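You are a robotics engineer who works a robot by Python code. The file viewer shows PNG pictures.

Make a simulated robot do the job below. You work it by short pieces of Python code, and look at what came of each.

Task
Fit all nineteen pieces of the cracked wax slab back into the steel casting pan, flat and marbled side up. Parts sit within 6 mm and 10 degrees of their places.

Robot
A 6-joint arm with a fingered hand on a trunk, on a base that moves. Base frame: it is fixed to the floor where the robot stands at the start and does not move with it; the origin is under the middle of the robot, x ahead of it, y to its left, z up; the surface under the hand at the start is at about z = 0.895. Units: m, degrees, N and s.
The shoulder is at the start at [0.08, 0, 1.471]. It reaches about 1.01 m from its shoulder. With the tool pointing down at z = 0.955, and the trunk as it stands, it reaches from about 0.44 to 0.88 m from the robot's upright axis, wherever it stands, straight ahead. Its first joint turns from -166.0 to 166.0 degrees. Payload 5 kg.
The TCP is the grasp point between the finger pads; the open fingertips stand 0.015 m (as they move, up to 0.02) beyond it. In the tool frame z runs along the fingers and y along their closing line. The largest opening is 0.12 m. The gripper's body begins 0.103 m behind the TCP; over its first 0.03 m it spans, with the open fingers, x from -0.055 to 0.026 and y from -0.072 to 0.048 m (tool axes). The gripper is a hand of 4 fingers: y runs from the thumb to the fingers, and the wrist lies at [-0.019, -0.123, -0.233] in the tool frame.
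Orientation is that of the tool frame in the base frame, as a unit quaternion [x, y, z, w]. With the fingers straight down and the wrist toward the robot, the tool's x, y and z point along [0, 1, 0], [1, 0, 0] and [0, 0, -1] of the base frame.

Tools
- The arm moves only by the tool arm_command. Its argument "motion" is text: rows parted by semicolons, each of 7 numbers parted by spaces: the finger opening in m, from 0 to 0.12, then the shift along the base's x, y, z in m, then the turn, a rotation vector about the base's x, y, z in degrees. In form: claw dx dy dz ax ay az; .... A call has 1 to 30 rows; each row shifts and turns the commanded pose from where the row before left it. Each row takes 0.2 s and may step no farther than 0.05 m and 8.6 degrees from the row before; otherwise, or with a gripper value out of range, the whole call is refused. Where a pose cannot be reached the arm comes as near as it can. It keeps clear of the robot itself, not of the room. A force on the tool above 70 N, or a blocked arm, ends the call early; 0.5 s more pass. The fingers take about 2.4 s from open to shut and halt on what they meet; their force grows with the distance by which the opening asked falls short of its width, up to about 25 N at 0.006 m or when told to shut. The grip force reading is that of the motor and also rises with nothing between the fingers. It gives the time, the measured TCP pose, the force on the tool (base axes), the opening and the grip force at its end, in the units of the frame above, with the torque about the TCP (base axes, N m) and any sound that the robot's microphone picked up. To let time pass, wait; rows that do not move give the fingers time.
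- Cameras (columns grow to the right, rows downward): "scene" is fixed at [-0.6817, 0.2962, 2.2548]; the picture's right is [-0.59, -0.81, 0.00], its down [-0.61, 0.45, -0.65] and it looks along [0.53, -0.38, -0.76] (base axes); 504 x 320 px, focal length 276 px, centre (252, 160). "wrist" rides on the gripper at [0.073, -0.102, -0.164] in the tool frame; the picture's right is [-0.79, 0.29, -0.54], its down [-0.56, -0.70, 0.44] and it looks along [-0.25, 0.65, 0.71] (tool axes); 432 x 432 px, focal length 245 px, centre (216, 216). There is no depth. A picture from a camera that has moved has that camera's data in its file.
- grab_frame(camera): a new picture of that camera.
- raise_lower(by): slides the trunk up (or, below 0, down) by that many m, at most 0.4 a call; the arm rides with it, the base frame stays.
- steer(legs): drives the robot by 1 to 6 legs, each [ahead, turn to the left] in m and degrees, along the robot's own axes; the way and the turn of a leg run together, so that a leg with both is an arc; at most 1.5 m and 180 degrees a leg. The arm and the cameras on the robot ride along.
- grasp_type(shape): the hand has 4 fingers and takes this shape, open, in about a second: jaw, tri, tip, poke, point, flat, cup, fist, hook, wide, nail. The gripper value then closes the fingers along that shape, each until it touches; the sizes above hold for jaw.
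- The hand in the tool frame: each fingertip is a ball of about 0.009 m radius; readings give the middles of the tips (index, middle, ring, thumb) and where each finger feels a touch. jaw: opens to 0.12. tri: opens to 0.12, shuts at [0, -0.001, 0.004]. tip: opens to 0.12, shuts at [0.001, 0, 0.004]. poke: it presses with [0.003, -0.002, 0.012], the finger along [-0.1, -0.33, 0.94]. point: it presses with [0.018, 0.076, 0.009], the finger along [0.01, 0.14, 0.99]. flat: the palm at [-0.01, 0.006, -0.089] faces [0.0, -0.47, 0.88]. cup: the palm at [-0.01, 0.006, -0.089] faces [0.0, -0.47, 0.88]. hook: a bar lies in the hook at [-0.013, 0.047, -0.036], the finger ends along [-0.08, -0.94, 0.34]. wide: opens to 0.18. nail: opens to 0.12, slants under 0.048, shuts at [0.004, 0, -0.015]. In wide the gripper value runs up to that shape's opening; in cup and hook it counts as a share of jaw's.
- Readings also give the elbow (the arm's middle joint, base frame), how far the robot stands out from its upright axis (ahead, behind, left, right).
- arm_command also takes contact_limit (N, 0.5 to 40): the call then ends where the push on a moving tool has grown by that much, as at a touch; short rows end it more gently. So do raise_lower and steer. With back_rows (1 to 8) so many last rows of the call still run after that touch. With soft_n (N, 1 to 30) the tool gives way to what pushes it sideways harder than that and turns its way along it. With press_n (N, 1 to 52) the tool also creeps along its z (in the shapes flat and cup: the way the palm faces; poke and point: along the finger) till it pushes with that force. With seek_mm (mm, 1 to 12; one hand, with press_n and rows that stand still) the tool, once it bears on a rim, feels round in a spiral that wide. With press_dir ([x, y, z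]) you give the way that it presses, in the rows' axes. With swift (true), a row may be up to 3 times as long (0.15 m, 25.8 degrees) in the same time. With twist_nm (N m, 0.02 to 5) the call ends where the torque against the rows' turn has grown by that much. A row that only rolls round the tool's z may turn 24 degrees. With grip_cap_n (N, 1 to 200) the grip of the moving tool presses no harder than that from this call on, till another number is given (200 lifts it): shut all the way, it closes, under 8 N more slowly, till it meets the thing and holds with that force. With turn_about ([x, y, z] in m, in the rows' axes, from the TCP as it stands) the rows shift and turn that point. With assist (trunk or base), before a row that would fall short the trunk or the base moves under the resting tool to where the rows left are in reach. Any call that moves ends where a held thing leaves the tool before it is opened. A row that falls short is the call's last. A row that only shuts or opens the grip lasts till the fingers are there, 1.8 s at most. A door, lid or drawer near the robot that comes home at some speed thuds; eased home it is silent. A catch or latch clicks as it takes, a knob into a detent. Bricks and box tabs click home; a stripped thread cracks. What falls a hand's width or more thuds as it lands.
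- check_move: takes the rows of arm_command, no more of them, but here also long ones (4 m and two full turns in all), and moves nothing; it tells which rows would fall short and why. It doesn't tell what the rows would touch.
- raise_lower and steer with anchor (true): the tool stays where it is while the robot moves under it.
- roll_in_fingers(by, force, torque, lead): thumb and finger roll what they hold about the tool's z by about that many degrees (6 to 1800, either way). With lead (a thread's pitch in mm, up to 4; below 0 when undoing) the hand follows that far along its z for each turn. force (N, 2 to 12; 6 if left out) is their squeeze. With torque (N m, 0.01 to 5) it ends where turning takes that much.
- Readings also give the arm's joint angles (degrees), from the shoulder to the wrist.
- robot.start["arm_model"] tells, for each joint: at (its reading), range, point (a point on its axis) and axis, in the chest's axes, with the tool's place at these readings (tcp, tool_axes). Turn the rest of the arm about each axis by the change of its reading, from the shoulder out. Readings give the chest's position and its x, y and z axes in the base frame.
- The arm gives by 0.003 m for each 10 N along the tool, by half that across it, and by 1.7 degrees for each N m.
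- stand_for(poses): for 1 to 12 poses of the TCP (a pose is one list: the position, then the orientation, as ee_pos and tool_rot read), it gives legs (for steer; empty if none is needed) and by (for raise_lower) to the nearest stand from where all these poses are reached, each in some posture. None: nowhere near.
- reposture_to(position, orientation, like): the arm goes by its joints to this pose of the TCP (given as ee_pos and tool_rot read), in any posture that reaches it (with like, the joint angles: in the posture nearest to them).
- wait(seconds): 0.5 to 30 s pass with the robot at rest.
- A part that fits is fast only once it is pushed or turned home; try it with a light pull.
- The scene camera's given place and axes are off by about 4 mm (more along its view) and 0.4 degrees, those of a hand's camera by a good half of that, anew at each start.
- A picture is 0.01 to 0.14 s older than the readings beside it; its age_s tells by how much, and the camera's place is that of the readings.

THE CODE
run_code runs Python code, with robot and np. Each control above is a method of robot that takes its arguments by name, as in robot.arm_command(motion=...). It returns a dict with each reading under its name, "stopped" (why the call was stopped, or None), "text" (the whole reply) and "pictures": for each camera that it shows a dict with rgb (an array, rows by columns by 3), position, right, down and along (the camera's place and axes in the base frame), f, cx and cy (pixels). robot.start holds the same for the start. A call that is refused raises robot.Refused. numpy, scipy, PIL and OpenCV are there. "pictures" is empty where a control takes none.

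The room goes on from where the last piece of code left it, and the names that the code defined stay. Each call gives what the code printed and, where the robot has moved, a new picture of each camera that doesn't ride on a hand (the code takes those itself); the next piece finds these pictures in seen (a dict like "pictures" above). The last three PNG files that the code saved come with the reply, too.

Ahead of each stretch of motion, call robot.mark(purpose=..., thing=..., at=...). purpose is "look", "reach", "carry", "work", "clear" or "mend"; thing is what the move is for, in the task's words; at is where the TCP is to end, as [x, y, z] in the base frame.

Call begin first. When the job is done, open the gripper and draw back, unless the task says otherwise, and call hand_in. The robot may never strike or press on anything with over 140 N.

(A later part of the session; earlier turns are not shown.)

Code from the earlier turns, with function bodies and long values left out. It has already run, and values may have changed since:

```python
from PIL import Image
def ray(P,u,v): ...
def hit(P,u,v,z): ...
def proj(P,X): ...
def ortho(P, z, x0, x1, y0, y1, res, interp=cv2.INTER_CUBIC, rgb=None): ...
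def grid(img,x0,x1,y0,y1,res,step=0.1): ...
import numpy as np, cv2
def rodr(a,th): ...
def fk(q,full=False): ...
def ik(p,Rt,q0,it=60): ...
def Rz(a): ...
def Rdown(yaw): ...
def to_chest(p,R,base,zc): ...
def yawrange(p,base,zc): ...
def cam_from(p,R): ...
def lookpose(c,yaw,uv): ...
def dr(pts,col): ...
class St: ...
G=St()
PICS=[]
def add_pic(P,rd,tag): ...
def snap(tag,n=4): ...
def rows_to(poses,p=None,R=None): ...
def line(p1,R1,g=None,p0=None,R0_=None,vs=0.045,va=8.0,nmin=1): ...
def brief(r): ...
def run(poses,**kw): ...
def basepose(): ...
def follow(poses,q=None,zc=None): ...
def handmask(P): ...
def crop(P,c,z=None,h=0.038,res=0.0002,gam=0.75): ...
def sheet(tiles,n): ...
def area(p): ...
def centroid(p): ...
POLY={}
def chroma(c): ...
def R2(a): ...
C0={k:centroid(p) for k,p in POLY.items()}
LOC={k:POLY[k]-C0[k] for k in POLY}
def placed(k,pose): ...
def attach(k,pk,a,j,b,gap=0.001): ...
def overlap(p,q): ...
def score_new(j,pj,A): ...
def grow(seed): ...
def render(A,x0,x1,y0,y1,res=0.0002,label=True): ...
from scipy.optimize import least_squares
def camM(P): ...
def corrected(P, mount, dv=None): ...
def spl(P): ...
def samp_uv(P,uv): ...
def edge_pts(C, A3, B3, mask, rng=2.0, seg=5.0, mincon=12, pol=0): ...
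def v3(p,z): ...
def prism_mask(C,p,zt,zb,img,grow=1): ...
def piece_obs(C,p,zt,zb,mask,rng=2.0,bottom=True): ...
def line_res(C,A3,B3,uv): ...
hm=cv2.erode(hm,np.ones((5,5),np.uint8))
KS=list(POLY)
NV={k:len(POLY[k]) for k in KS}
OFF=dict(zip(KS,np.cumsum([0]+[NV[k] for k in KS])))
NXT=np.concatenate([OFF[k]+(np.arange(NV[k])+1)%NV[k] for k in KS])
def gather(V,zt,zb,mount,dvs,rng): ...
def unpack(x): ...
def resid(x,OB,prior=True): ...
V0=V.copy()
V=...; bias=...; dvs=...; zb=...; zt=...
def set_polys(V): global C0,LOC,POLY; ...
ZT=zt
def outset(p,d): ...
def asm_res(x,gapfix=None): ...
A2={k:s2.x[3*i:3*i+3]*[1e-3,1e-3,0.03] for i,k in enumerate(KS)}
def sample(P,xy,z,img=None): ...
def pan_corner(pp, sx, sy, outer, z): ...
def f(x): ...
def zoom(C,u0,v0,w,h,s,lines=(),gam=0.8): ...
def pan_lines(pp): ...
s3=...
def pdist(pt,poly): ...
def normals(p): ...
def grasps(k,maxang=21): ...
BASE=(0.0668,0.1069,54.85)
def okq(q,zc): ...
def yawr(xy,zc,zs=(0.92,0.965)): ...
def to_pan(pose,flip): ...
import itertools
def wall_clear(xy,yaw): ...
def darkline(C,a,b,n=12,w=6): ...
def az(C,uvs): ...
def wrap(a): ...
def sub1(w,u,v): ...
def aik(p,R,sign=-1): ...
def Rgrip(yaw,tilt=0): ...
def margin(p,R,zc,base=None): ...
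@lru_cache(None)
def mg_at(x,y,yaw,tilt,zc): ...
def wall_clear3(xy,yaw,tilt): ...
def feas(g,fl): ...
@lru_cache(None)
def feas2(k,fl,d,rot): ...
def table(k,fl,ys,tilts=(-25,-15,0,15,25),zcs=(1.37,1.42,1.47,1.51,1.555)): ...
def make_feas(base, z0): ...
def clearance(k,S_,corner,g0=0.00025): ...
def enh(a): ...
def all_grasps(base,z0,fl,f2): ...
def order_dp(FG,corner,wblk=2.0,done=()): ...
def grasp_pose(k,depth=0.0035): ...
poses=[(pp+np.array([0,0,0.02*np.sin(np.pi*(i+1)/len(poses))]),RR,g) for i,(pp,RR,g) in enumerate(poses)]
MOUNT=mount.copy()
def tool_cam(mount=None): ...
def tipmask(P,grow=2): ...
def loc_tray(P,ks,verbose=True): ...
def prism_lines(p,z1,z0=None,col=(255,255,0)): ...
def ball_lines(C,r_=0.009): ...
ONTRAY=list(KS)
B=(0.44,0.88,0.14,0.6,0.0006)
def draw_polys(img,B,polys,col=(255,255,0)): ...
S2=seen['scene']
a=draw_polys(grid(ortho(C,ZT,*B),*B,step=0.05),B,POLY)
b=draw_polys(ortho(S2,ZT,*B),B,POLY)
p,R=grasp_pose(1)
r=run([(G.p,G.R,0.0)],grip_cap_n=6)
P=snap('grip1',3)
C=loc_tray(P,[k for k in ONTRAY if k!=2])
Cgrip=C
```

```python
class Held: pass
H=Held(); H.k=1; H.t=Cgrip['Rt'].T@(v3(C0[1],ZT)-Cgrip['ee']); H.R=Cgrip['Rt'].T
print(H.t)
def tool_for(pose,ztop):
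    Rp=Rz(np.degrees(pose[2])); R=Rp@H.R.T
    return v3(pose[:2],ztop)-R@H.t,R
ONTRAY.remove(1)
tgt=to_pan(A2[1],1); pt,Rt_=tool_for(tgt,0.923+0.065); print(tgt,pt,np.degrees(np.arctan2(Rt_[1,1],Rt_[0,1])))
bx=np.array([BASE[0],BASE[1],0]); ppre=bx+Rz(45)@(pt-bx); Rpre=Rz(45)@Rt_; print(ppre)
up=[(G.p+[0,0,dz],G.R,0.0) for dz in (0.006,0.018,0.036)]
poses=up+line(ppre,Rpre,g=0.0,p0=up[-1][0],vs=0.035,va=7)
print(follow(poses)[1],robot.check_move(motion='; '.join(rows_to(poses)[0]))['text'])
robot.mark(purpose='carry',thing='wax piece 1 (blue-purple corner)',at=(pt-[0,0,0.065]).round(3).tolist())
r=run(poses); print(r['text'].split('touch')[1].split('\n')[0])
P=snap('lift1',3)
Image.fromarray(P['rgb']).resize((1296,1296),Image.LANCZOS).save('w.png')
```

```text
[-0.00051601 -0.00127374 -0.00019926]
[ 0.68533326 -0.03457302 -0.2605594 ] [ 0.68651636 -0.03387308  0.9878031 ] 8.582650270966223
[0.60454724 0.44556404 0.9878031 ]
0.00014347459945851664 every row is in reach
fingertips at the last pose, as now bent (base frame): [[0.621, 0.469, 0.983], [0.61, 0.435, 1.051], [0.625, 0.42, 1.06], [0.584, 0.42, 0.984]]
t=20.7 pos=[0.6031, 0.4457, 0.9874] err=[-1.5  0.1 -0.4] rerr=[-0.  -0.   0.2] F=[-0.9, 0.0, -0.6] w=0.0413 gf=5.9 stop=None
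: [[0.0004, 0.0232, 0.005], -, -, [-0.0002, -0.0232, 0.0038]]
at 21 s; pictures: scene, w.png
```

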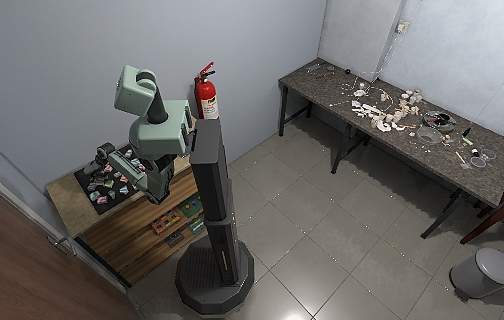

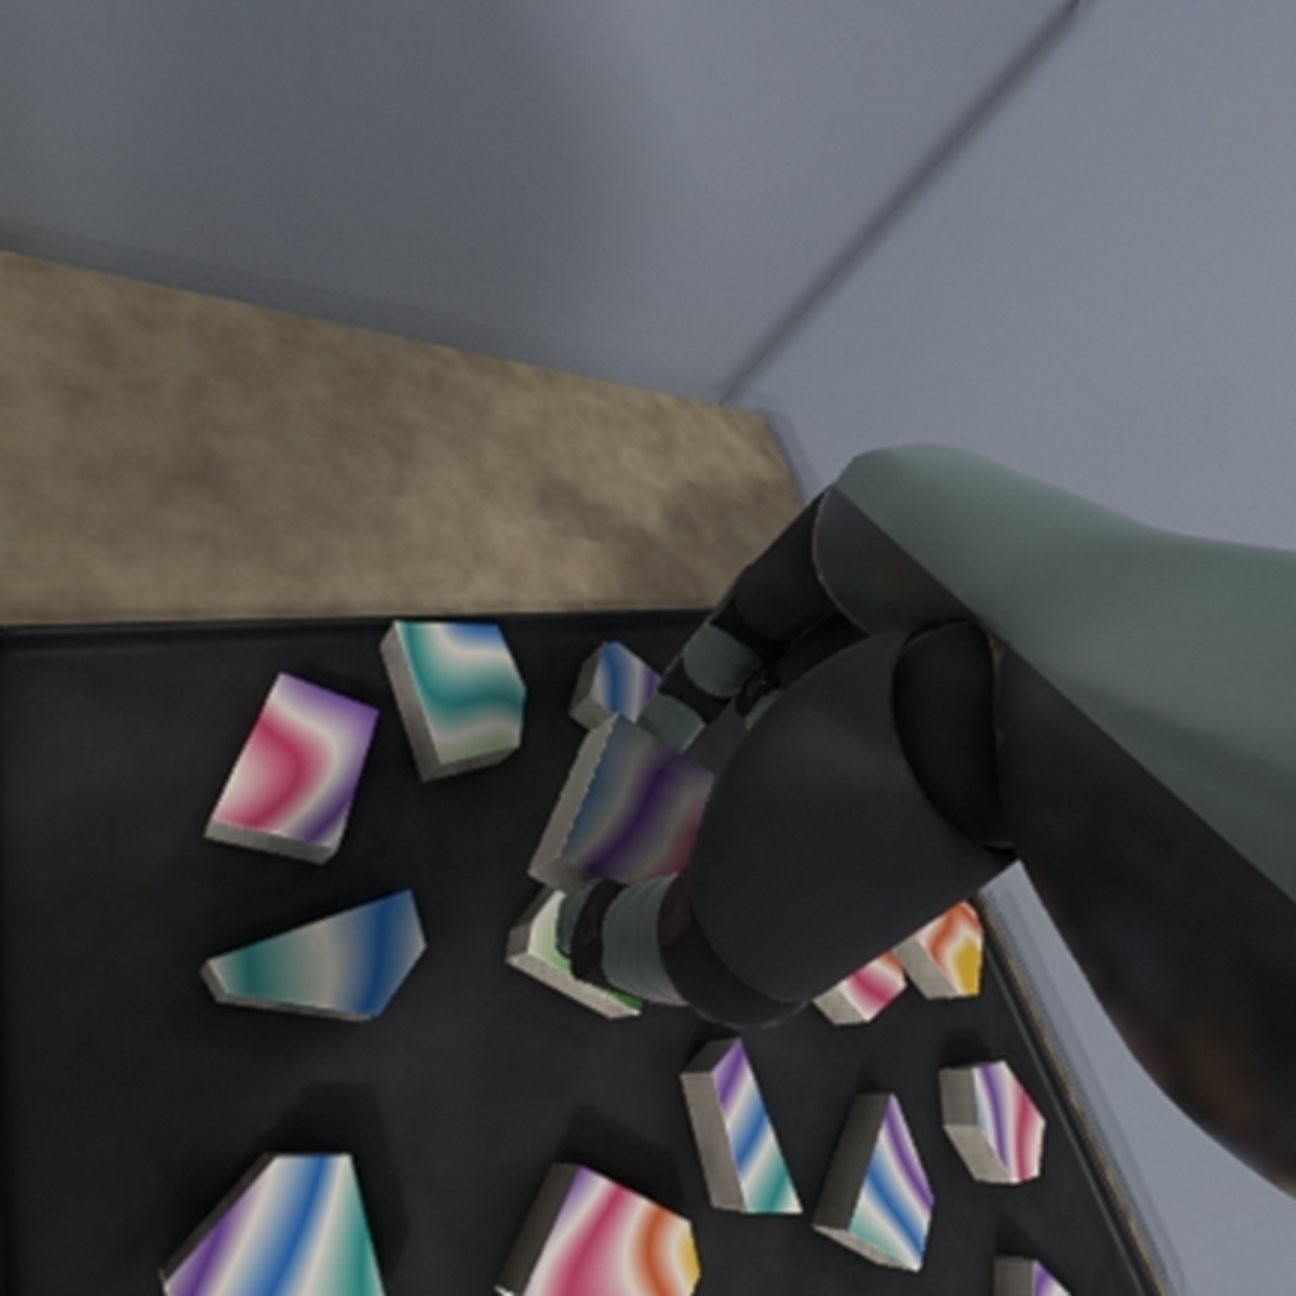

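```python
Clift=loc_tray(P,[k for k in ONTRAY if k!=2]); print('E',((Clift['ee']-G.p)*1e3).round(2)); G.E=Clift['ee']-G.p
b0=basepose()[0]
r=robot.steer(legs=[[0,-45]]); G.last=r; print(r['text'])
b1=basepose()[0]; dR=Rz(b1[2]-b0[2]); G.p=np.array([b1[0],b1[1],0])+dR@(G.p-np.array([b0[0],b0[1],0])); G.R=dR@G.R
print(brief(r))
P=snap('pan1',6)
Image.fromarray(P['rgb']).resize((1296,1296),Image.LANCZOS).save('w.png')
```

```text
loc n=245 med=0.45 dv=[ 0.02  0.81  0.36 -2.26  0.78 -1.55] pieces [3, 4, 5, 6, 7, 9, 10, 12, 13, 14, 16, 17, 18]
E [-1.63  0.26  0.05]
time_s: 23.9
ee_pos: [0.6836, -0.0339, 0.9888]
tool_rot: [0.652, 0.758, 0.001, 0.001]
force: [0.2, 0.3, 0.1]
torque: [0.0, -0.04, 0.0]
gripper_width: 0.0412
grip_force: 6.1
shape: tip
fingertips: [[-0.0002, 0.0288, 0.0052], [-0.0124, -0.0028, -0.069], [-0.0332, -0.0045, -0.0777], [-0.0005, -0.0317, 0.0043]]
touch: [[-0.0003, 0.0228, 0.0052], -, -, [0.0, -0.0235, 0.0043]]
joint angles: [34.2, 15.5, 0.0, 103.7, 19.3, -86.9, -28.6]
elbow: [0.2797, 0.0601, 1.0866]
trunk travel left (down, up): [-0.75, 0.09]
robot x, y, heading: [0.0654, 0.1028, 9.6]
stands out: [0.645, 0.296, 0.338, 0.338]
chest position: [0.0663, 0.1049, 1.4712]
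chest axes: [[0.9854, 0.17, -0.0001], [-0.17, 0.9854, 0.0002], [0.0002, -0.0001, 1.0]]
t=23.9 pos=[0.6836, -0.0339, 0.9888] err=[-2.2  2.7  1. ] rerr=[0.1 0.  0.1] F=[0.2, 0.3, 0.1] w=0.0412 gf=6.1 stop=None
at 24 s; pictures: scene, w.png
```

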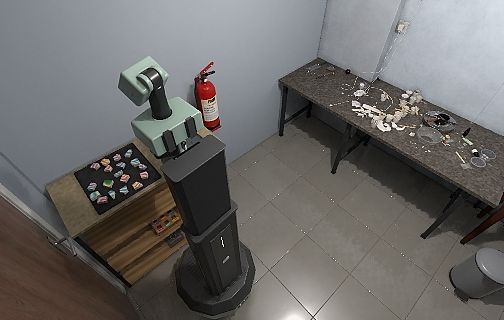

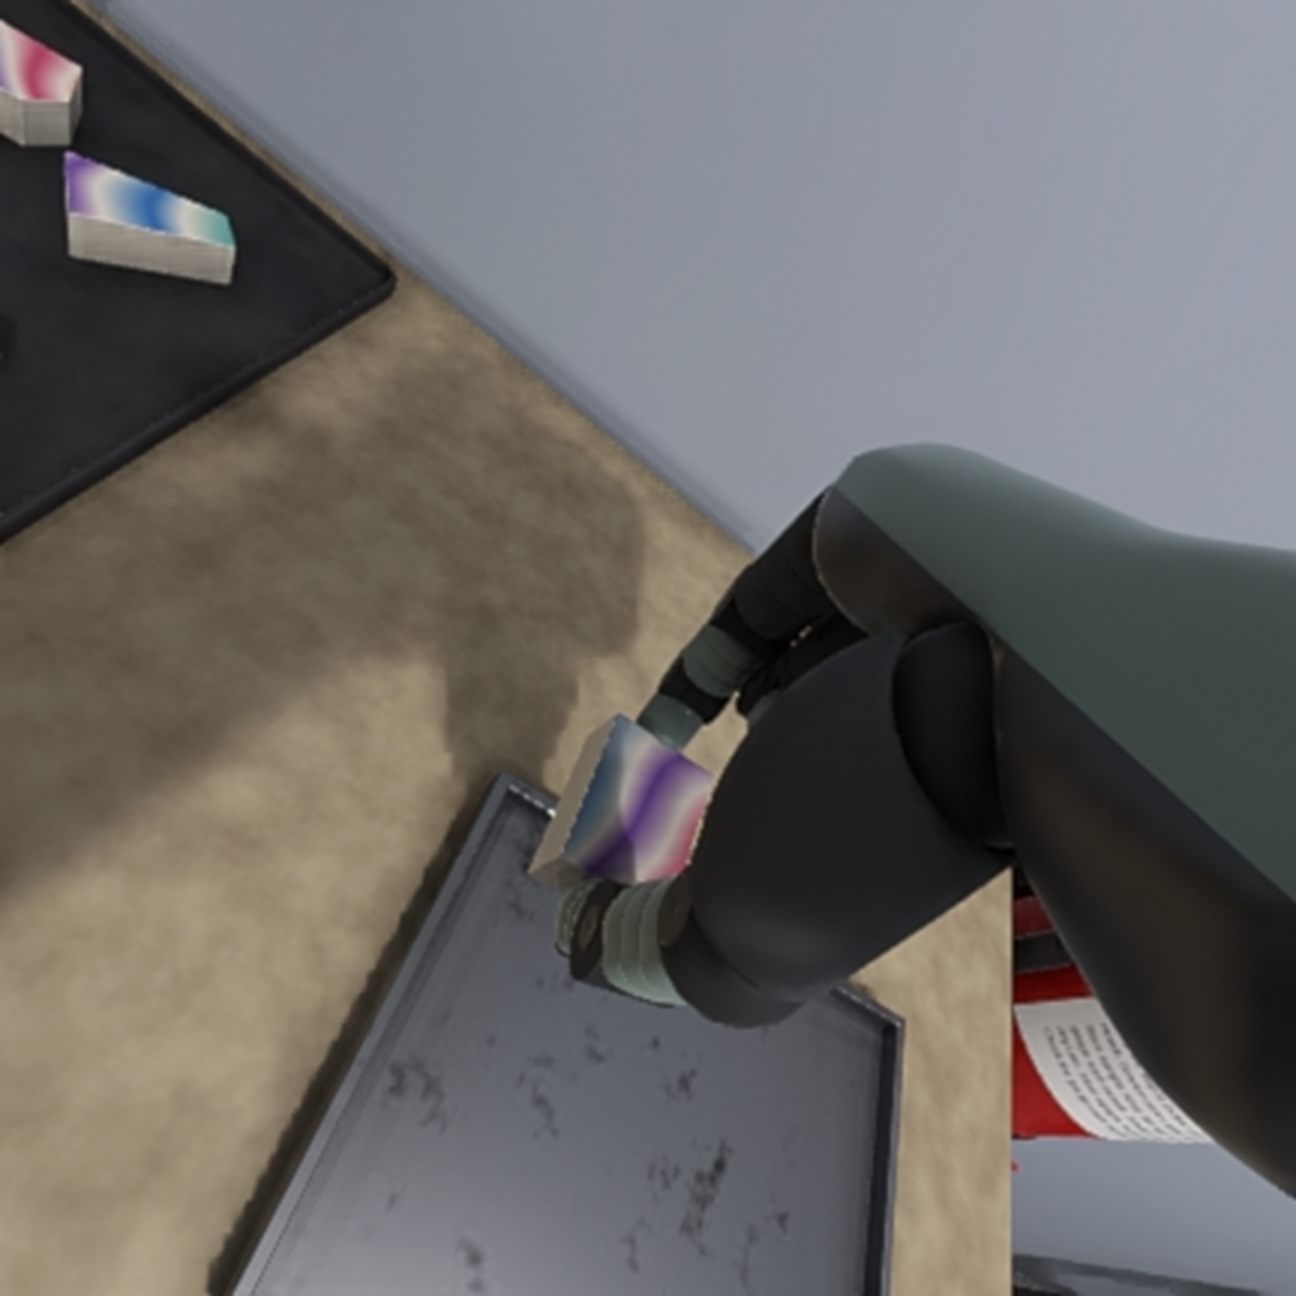

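```python
BASE=(0.0661,0.1044,9.75)
C=corrected(P,MOUNT)
a=zoom(C,140,245,60,60,15,gam=0.7); b=zoom(C,260,320,60,60,15,gam=0.7); c=zoom(C,62,372,60,60,15,gam=0.7); d=zoom(C,260,372,60,60,15,gam=0.7)
Image.fromarray(sheet([a,b,c,d],2)).save('w.png')
```

```text
at 24 s; pictures: w.png
```

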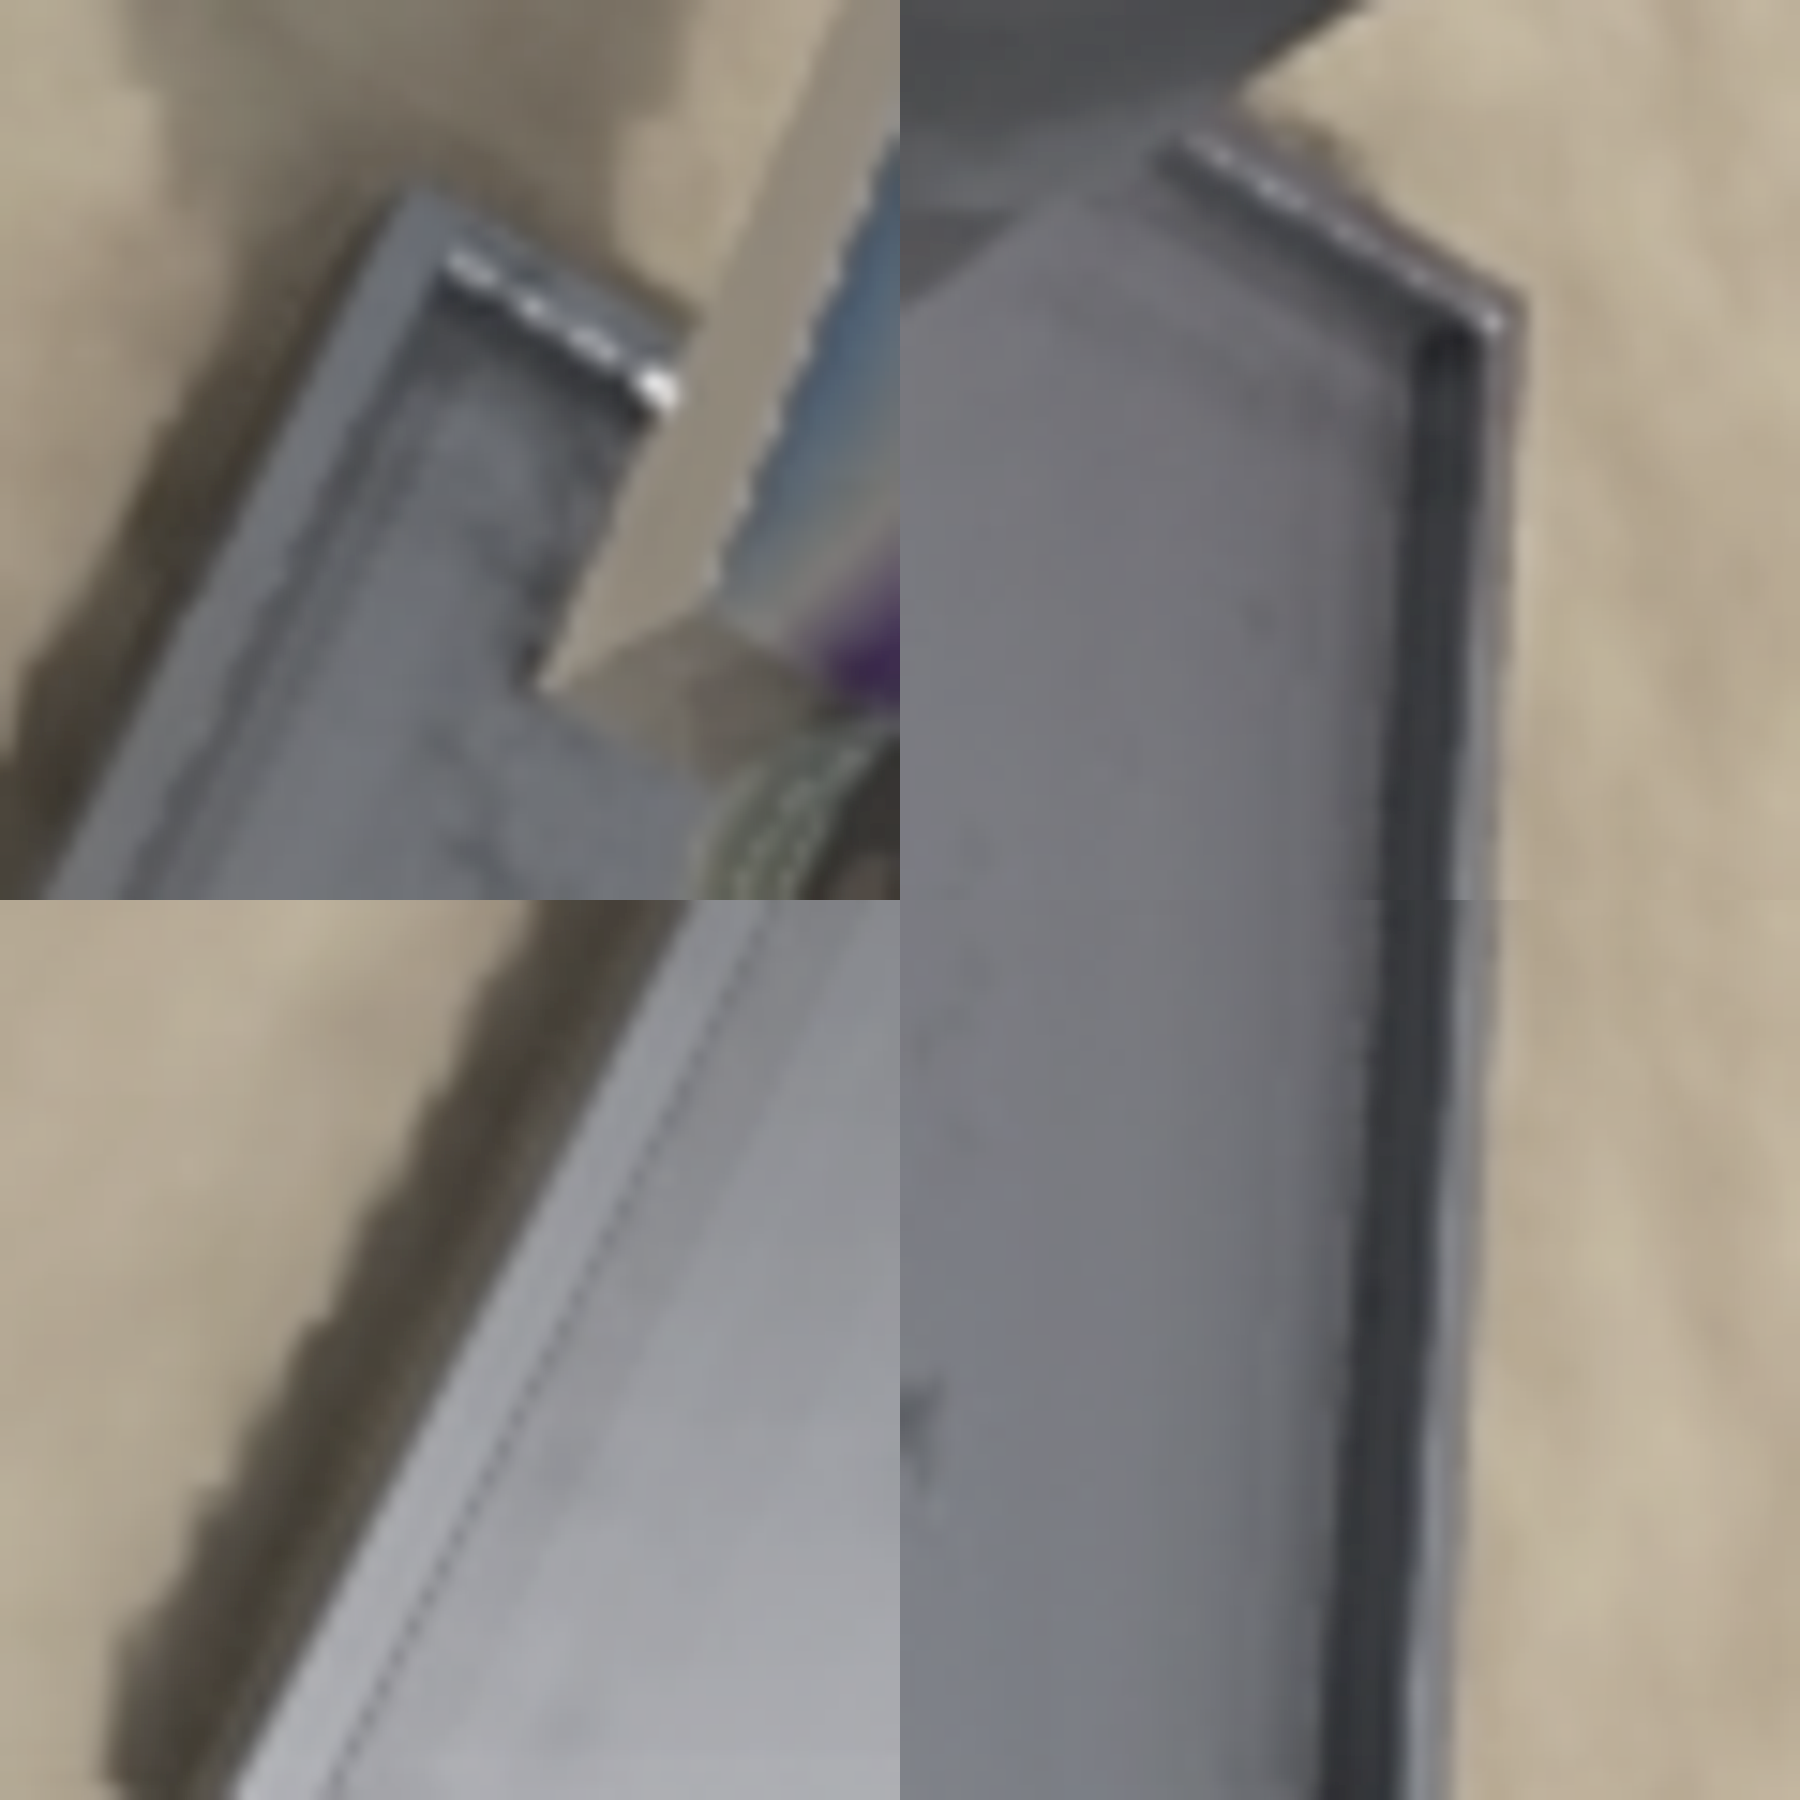

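```python
lib5=r'''
def hp_ortho(C,z,B,mask,sig=5):
    o=np.log(ortho(C,z,*B).astype(np.float32).mean(2)+10); m=(ortho(C,z,*B,interp=cv2.INTER_NEAREST,rgb=mask)>0).astype(np.float32)
    bl=cv2.GaussianBlur(o*m,(0,0),sig)/(cv2.GaussianBlur(m,(0,0),sig)+1e-6)
    return cv2.GaussianBlur((o-bl)*m,(0,0),1.0),m
def match_patch(ref,mr,img,mi,r_,c_,h,s_):
    if r_-h-s_<0 or c_-h-s_<0 or r_+h+s_+1>ref.shape[0] or c_+h+s_+1>ref.shape[1]: return None
    if mr[r_-h:r_+h+1,c_-h:c_+h+1].min()<1 or mi[r_-h-2:r_+h+3,c_-h-2:c_+h+3].min()<1: return None
    n=cv2.matchTemplate(img[r_-h-s_:r_+h+s_+1,c_-h-s_:c_+h+s_+1],ref[r_-h:r_+h+1,c_-h:c_+h+1],cv2.TM_CCOEFF_NORMED)
    i,j=np.unravel_index(n.argmax(),n.shape)
    if not(0<i<2*s_ and 0<j<2*s_): return None
    gx=np.array([n[i+1,j]-n[i-1,j],n[i,j+1]-n[i,j-1]])/2
    hx=(n[i+1,j+1]+n[i-1,j-1]-n[i+1,j-1]-n[i-1,j+1])/4
    Hs=np.array([[n[i+1,j]+n[i-1,j]-2*n[i,j],hx],[hx,n[i,j+1]+n[i,j-1]-2*n[i,j]]])
    ev=np.linalg.eigvalsh(-Hs)
    if ev[0]<=0.15*ev[1]: return None
    d=-np.linalg.solve(Hs,gx)
    return i-s_+d[0],j-s_+d[1],n[i,j]
SIDES={'far':((1,-1),(1,1)),'left':((1,1),(-1,1)),'near':((-1,1),(-1,-1)),'right':((-1,-1),(1,-1))}
def pan_edge(pp,side,kind):
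    a,b=SIDES[side]; o=int(kind=='out'); z=pp[7] if kind=='floor' else pp[6]
    return pan_corner(pp,*a,o,z),pan_corner(pp,*b,o,z)
def held_mask(C,m,Hh=None):
    Hh=H if Hh is None else Hh
    p=LOC[Hh.k]; X=np.vstack([np.c_[p,np.zeros(len(p))],np.c_[p,np.full(len(p),-TH)]])@Hh.R.T+Hh.t
    uv=proj(tool_cam(),X); mm=np.full((432,432),255,np.uint8); cv2.fillConvexPoly(mm,cv2.convexHull(np.round(uv-0.5).astype(np.int32)),0)
    return m&cv2.erode(mm,np.ones((5,5),np.uint8))
def side_profile(C,pp,side,mask,z=None):
    A_,B_=pan_edge(pp,side,'in'); t=(B_-A_)/np.linalg.norm(B_-A_); n=np.array([t[1],-t[0],0]); d=np.arange(-0.010,0.0121,0.0001)
    X=A_+(B_-A_)*np.linspace(0.06,0.94,150)[:,None,None]+n*d[None,:,None]; uv=proj(C,X)
    ok=(uv.min((1,2))>1)&(uv.max((1,2))<431); uv=uv[ok]
    ok=(mask[uv[...,1].astype(int),uv[...,0].astype(int)]>0).all(1); uv=uv[ok]
    return (d,samp_uv(C,uv).mean(0)) if len(uv)>4 else None
'''
exec(lib5); TH=0.019
tag={P['tag']:i for i,P in enumerate(PICS)}; print(tag)
ip=tag['pan1']
MASK={i:hm for i in range(6)}
for t_ in ('hover1','down1'): MASK[tag[t_]]=tipmask(PICS[tag[t_]],3)
for t_ in ('lift1','pan1'): MASK[tag[t_]]=held_mask(None,tipmask(PICS[tag[t_]],3))
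VI=sorted(MASK); DV={i:(dvs[i] if 0<i<6 else PICS[i].get('dv',np.zeros(6))) for i in VI}; DV[0]=s3.x[8:14]
PAN=np.array([0.6476,-0.1226,0.1518,0.151,0.200,0.004,0.911,0.9045])
BP=(0.54,0.76,-0.25,0.0,0.0005)
def floor_mask(C,pp,m):
    mm=np.zeros((432,432),np.uint8); q=pp.copy(); q[3:5]-=0.016
    uv=proj(C,np.array([pan_corner(q,*c,0,pp[7]) for c in ((1,1),(-1,1),(-1,-1),(1,-1))]))
    cv2.fillConvexPoly(mm,np.round(uv).astype(np.int32),255); return mm&m
def gather_spots(PAN,mount,DV,views):
    O={i:hp_ortho(corrected(PICS[i],mount,DV[i]),PAN[7],BP,floor_mask(corrected(PICS[i],mount,DV[i]),PAN,MASK[i])) for i in views}
    out=[]
    for i,j in itertools.combinations(views,2):
        ref,mr=O[i]; pts=cv2.goodFeaturesToTrack(ref,30,0.01,16,mask=cv2.erode((mr*O[j][1]).astype(np.uint8),np.ones((21,21),np.uint8)),blockSize=9)
        if pts is None: continue
        for c_,r_ in pts[:,0].astype(int):
            m=match_patch(ref,mr,*O[j],r_,c_,10,7)
            if m and m[2]>0.8:
                X=lambda r_,c_: np.array([BP[1]-r_*BP[4],BP[3]-c_*BP[4],PAN[7]])
                out.append((i,j,*proj(corrected(PICS[i],mount,DV[i]),X(r_,c_)),*proj(corrected(PICS[j],mount,DV[j]),X(r_+m[0],c_+m[1]))))
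    return np.array(out)
SP=gather_spots(PAN,MOUNT,DV,[ip,0,4,5]); print(len(SP),[(i,j,int(((SP[:,0]==i)&(SP[:,1]==j)).sum())) for i,j in itertools.combinations([ip,0,4,5],2)])
import matplotlib; matplotlib.use('Agg'); import matplotlib.pyplot as plt
def plot_profiles(views,cams):
    fig,ax=plt.subplots(len(views),4,figsize=(18,3*len(views)),squeeze=False)
    for a,i in zip(ax,views):
        for b,sd in zip(a,SIDES):
            pr=side_profile(cams[i],PAN,sd,MASK[i]); b.set_title('%s %s'%(PICS[i]['tag'],sd)); b.grid()
            if pr:
                for c,col in enumerate('rgb'): b.plot(pr[0]*1e3,pr[1][:,c],col)
                b.set_xticks(range(-10,13,2))
    plt.tight_layout(); plt.savefig('w.png',dpi=95); plt.close()
plot_profiles([ip,0,4,5],{i:corrected(PICS[i],MOUNT,DV[i]) for i in VI})
```

```text
{'start': 0, 'drive': 1, 'look0': 2, 'look1': 3, 'look2': 4, 'look3': 5, 'hover1': 6, 'down1': 7, 'grip1': 8, 'lift1': 9, 'pan1': 10}
89 [(10, 0, 9), (10, 4, 0), (10, 5, 24), (0, 4, 16), (0, 5, 24), (4, 5, 16)]
Traceback (most recent call last):
  File "code38", line 62, in <module>
    import matplotlib; matplotlib.use('Agg'); import matplotlib.pyplot as plt
    ^^^^^^^^^^^^^^^^^
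ModuleNotFoundError: No module named 'matplotlib'
at 24 s; pictures: none, as the robot has not moved
```

```python
def plot_profiles(views,cams):
    tiles=[]
    for i in views:
        for sd in SIDES:
            im=np.full((300,460,3),255,np.uint8); pr=side_profile(cams[i],PAN,sd,MASK[i])
            for d in range(-10,13,2):
                cv2.line(im,(int((d+10)*20+10),0),(int((d+10)*20+10),280),(0,0,0) if d==0 else (200,200,200),1); cv2.putText(im,str(d),(int((d+10)*20+2),295),0,0.4,(0,0,0),1)
            if pr:
                for c,col in enumerate(((255,0,0),(0,160,0),(0,0,255))): cv2.polylines(im,[np.c_[(pr[0]*1e3+10)*20+10,280-pr[1][:,c]*1.4].astype(np.int32)],False,col,1,cv2.LINE_AA)
            cv2.putText(im,'%s %s'%(PICS[i]['tag'],sd),(5,15),0,0.5,(0,0,0),1); tiles.append(im)
    Image.fromarray(sheet(tiles,4)).save('w.png')
TRAYAT={i:[k for k in KS if not (k==2 and i>5) and not (k==1 and i>8)] for i in VI}
def gather2(V,zt,zb,mount,DV,rng):
    OB={}
    for i in VI:
        if i==0: continue
        C=corrected(PICS[i],mount,DV[i]); o=[]
        for k in TRAYAT[i]:
            X=v3(C0[k],zt); uv=proj(C,X)
            if (X-C['position'])@C['along']<0.05 or uv.min()<-40 or uv.max()>470: continue
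            m=MASK[i].copy(); p=V[OFF[k]:OFF[k]+NV[k]]
            for j in TRAYAT[i]:
                if j!=k and np.linalg.norm(C0[j]-C0[k])<0.1: prism_mask(C,V[OFF[j]:OFF[j]+NV[j]],zt,zb,m)
            o+=[(OFF[k]+a,*rest) for a,*rest in piece_obs(C,p,zt,zb,m,rng)]
        if o: OB[i]=np.array(o)
    return OB
SN=list(SIDES)
def gather_pan(PAN,mount,DV,views,rng=2.0):
    out={}
    for i in views:
        C=corrected(PICS[i],mount,DV[i]); o=[]
        for s_,sd in enumerate(SN):
            for uv,g in chroma_edge(C,*pan_edge(PAN,sd,'out'),MASK[i],rng): o.append((s_,*uv))
        out[i]=np.array(o)
    return out
lib6=r'''
def chroma_edge(C,A3,B3,mask,rng=2.0,seg=10.0):
    # outer rim edge: steel (bluish) against counter (tan); half-way point of blue minus red
    X=A3+(B3-A3)*np.linspace(0.03,0.97,200)[:,None]; X=X[(X-C['position'])@C['along']>0.04]
    if len(X)<10: return []
    uv=proj(C,X); uv=uv[(uv.min(1)>5)&(uv.max(1)<427)]
    if len(uv)<10: return []
    a,b=uv[0],uv[-1]; L=np.linalg.norm(b-a); t=(b-a)/L; n=np.array([-t[1],t[0]]); ns=int(L/seg); out=[]
    off=np.arange(-rng-1.0,rng+1.01,0.125)
    for i in range(ns):
        s_=L/ns*(i+np.linspace(0.05,0.95,10)); q=a+t*s_[:,None,None]+n*off[None,:,None]
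        if q.min()<1 or q.max()>431 or (mask[q[...,1].astype(int),q[...,0].astype(int)]==0).any(): continue
        pr=samp_uv(C,q).mean(0); y=pr.mean(1); c=pr[:,2]-pr[:,0]
        if c[:12].mean()-c[-8:].mean()<8: continue
        dc=-(c[8:]-c[:-8]); o=off[4:-4]; jc=np.argmax(dc); dy=np.abs(y[8:]-y[:-8])
        w=np.exp(-0.5*((o-o[jc])/0.9)**2); j=np.argmax(dy*w)
        while 0<j<len(dy)-1 and max(dy[j-1],dy[j+1])>dy[j]: j+=1 if dy[j+1]>dy[j-1] else -1
        if not 0<j<len(dy)-1 or dy[j]<10 or abs(o[j]-o[jc])>0.9: continue
        den=dy[j-1]-2*dy[j]+dy[j+1]; oo=o[j]+(0.0625*(dy[j-1]-dy[j+1])/den if den<0 else 0)
        out.append((a+t*s_.mean()+n*oo,dy[j]))
    return out
'''
exec(lib6)
PV=[ip,0,4,5]; nV=len(V)*2
def unpack2(x):
    pp=x[nV+9:nV+17]*np.array([1e-3,1e-3,1e-2,1e-3,1e-3,1e-3,1e-3,1e-3])
    return x[:nV].reshape(-1,2)*1e-3,x[nV]*1e-3,x[nV+1]*1e-3,x[nV+2:nV+8],x[nV+8],pp,dict(zip(VI,x[nV+17:].reshape(-1,6)))
def hitv(C,uv,z):
    d=C['along']+np.outer((uv[:,0]-216)/245,C['right'])+np.outer((uv[:,1]-216)/245,C['down'])
    return C['position']+d*((z-C['position'][2])/d[:,2])[:,None]
def res2(x,OB,PO,SP,parts=False):
    Vv,zt,zb,mount,bias,pp,DV=unpack2(x); Cs={i:corrected(PICS[i],mount,DV[i]) for i in VI}; a=[];b=[];c=[]
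    for i,o in OB.items():
        e=o[:,0].astype(int); z=np.where(o[:,1]>0,zb,zt)
        a.append((line_res(Cs[i],np.c_[Vv[e],z],np.c_[Vv[NXT[e]],z],o[:,3:5])-bias*(o[:,2]==0))/np.where(o[:,2]>0,0.4,0.2))
    Ed=np.array([pan_edge(pp,sd,'out') for sd in SN])
    for i,o in PO.items():
        e=Ed[o[:,0].astype(int)]; b.append(line_res(Cs[i],e[:,0],e[:,1],o[:,1:3])/0.35)
    for i,j in set(map(tuple,SP[:,:2].astype(int))):
        o=SP[(SP[:,0]==i)&(SP[:,1]==j)]; c.append(((hitv(Cs[i],o[:,2:4],pp[7])-hitv(Cs[j],o[:,4:6],pp[7]))[:,:2]/0.0005).ravel())
    d=np.array([DV[i] for i in VI])
    out=[np.concatenate(a),np.concatenate(b),np.concatenate(c),np.r_[mount[:3]/1.5,mount[3:]/3.0,(d[:,:3]/0.6).ravel(),(d[:,3:]/1.5).ravel(),(Vv-V0).ravel()/0.004,(pp[5]-0.004)/1e-4]]
    return out if parts else np.concatenate(out)
mount=MOUNT.copy()
for rng in (2.5,1.5):
    OB=gather2(V,zt,zb,mount,DV,rng); PO=gather_pan(PAN,mount,DV,PV,rng); SP=gather_spots(PAN,mount,DV,PV)
    x0=np.r_[V.ravel()*1e3,zt*1e3,zb*1e3,mount,bias,PAN/np.array([1e-3,1e-3,1e-2,1e-3,1e-3,1e-3,1e-3,1e-3]),np.concatenate([DV[i] for i in VI])]
    sol=least_squares(res2,x0,args=(OB,PO,SP),loss='soft_l1',max_nfev=20)
    V,zt,zb,mount,bias,PAN,DV=unpack2(sol.x)
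    print([(len(r_),np.median(np.abs(r_)).round(2)) for r_ in res2(sol.x,OB,PO,SP,True)[:3]],{i:np.bincount(PO[i][:,0].astype(int),minlength=4).tolist() for i in PO})
    print('zt %.4f zb %.4f'%(zt,zb),'mount',mount.round(2),'bias %.2f'%bias,PAN.round(4))
for i in VI: print(PICS[i]['tag'],DV[i].round(2))
plot_profiles(PV,{i:corrected(PICS[i],mount,DV[i]) for i in VI})
```

```text
[(1379, np.float64(0.23)), (77, np.float64(0.27)), (178, np.float64(0.24))] {10: [0, 18, 0, 8], 0: [7, 0, 8, 7], 4: [8, 7, 0, 0], 5: [0, 6, 3, 5]}
zt 0.9187 zb 0.9000 mount [-0.52  1.4   0.89  0.86  2.25  0.36] bias 0.17 [ 0.6466 -0.1234  0.1489  0.1518  0.2017  0.004   0.91    0.9017]
[(1395, np.float64(0.22)), (80, np.float64(0.28)), (228, np.float64(0.23))] {10: [1, 18, 0, 8], 0: [8, 0, 8, 7], 4: [8, 7, 0, 0], 5: [0, 7, 3, 5]}
zt 0.9187 zb 0.9000 mount [-0.48  1.47  0.88  0.94  2.14  0.39] bias 0.17 [ 0.6467 -0.1234  0.1485  0.1518  0.2017  0.004   0.91    0.9017]
start [ 0.31 -0.43 -0.23 -1.42 -0.29  2.09]
drive [-0.02  0.03  0.49 -0.14 -0.41 -0.24]
look0 [ 0.41  0.09 -0.76  2.43  1.25  0.4 ]
look1 [-0.7  -0.55 -0.1   0.14  1.39 -0.83]
look2 [-0.14  0.31 -0.63 -1.25  0.14 -1.87]
look3 [-0.64  0.4  -0.51  1.19 -2.91  0.05]
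hover1 [-0.67 -0.73  0.74 -1.05  0.38  0.98]
down1 [-0.43  0.02  0.19  0.07  0.17  0.06]
lift1 [-0.04  0.46  0.04  0.24  0.08 -0.96]
pan1 [ 1.05 -0.76  1.31 -0.35 -0.12 -1.06]
at 24 s; pictures: w.png
```

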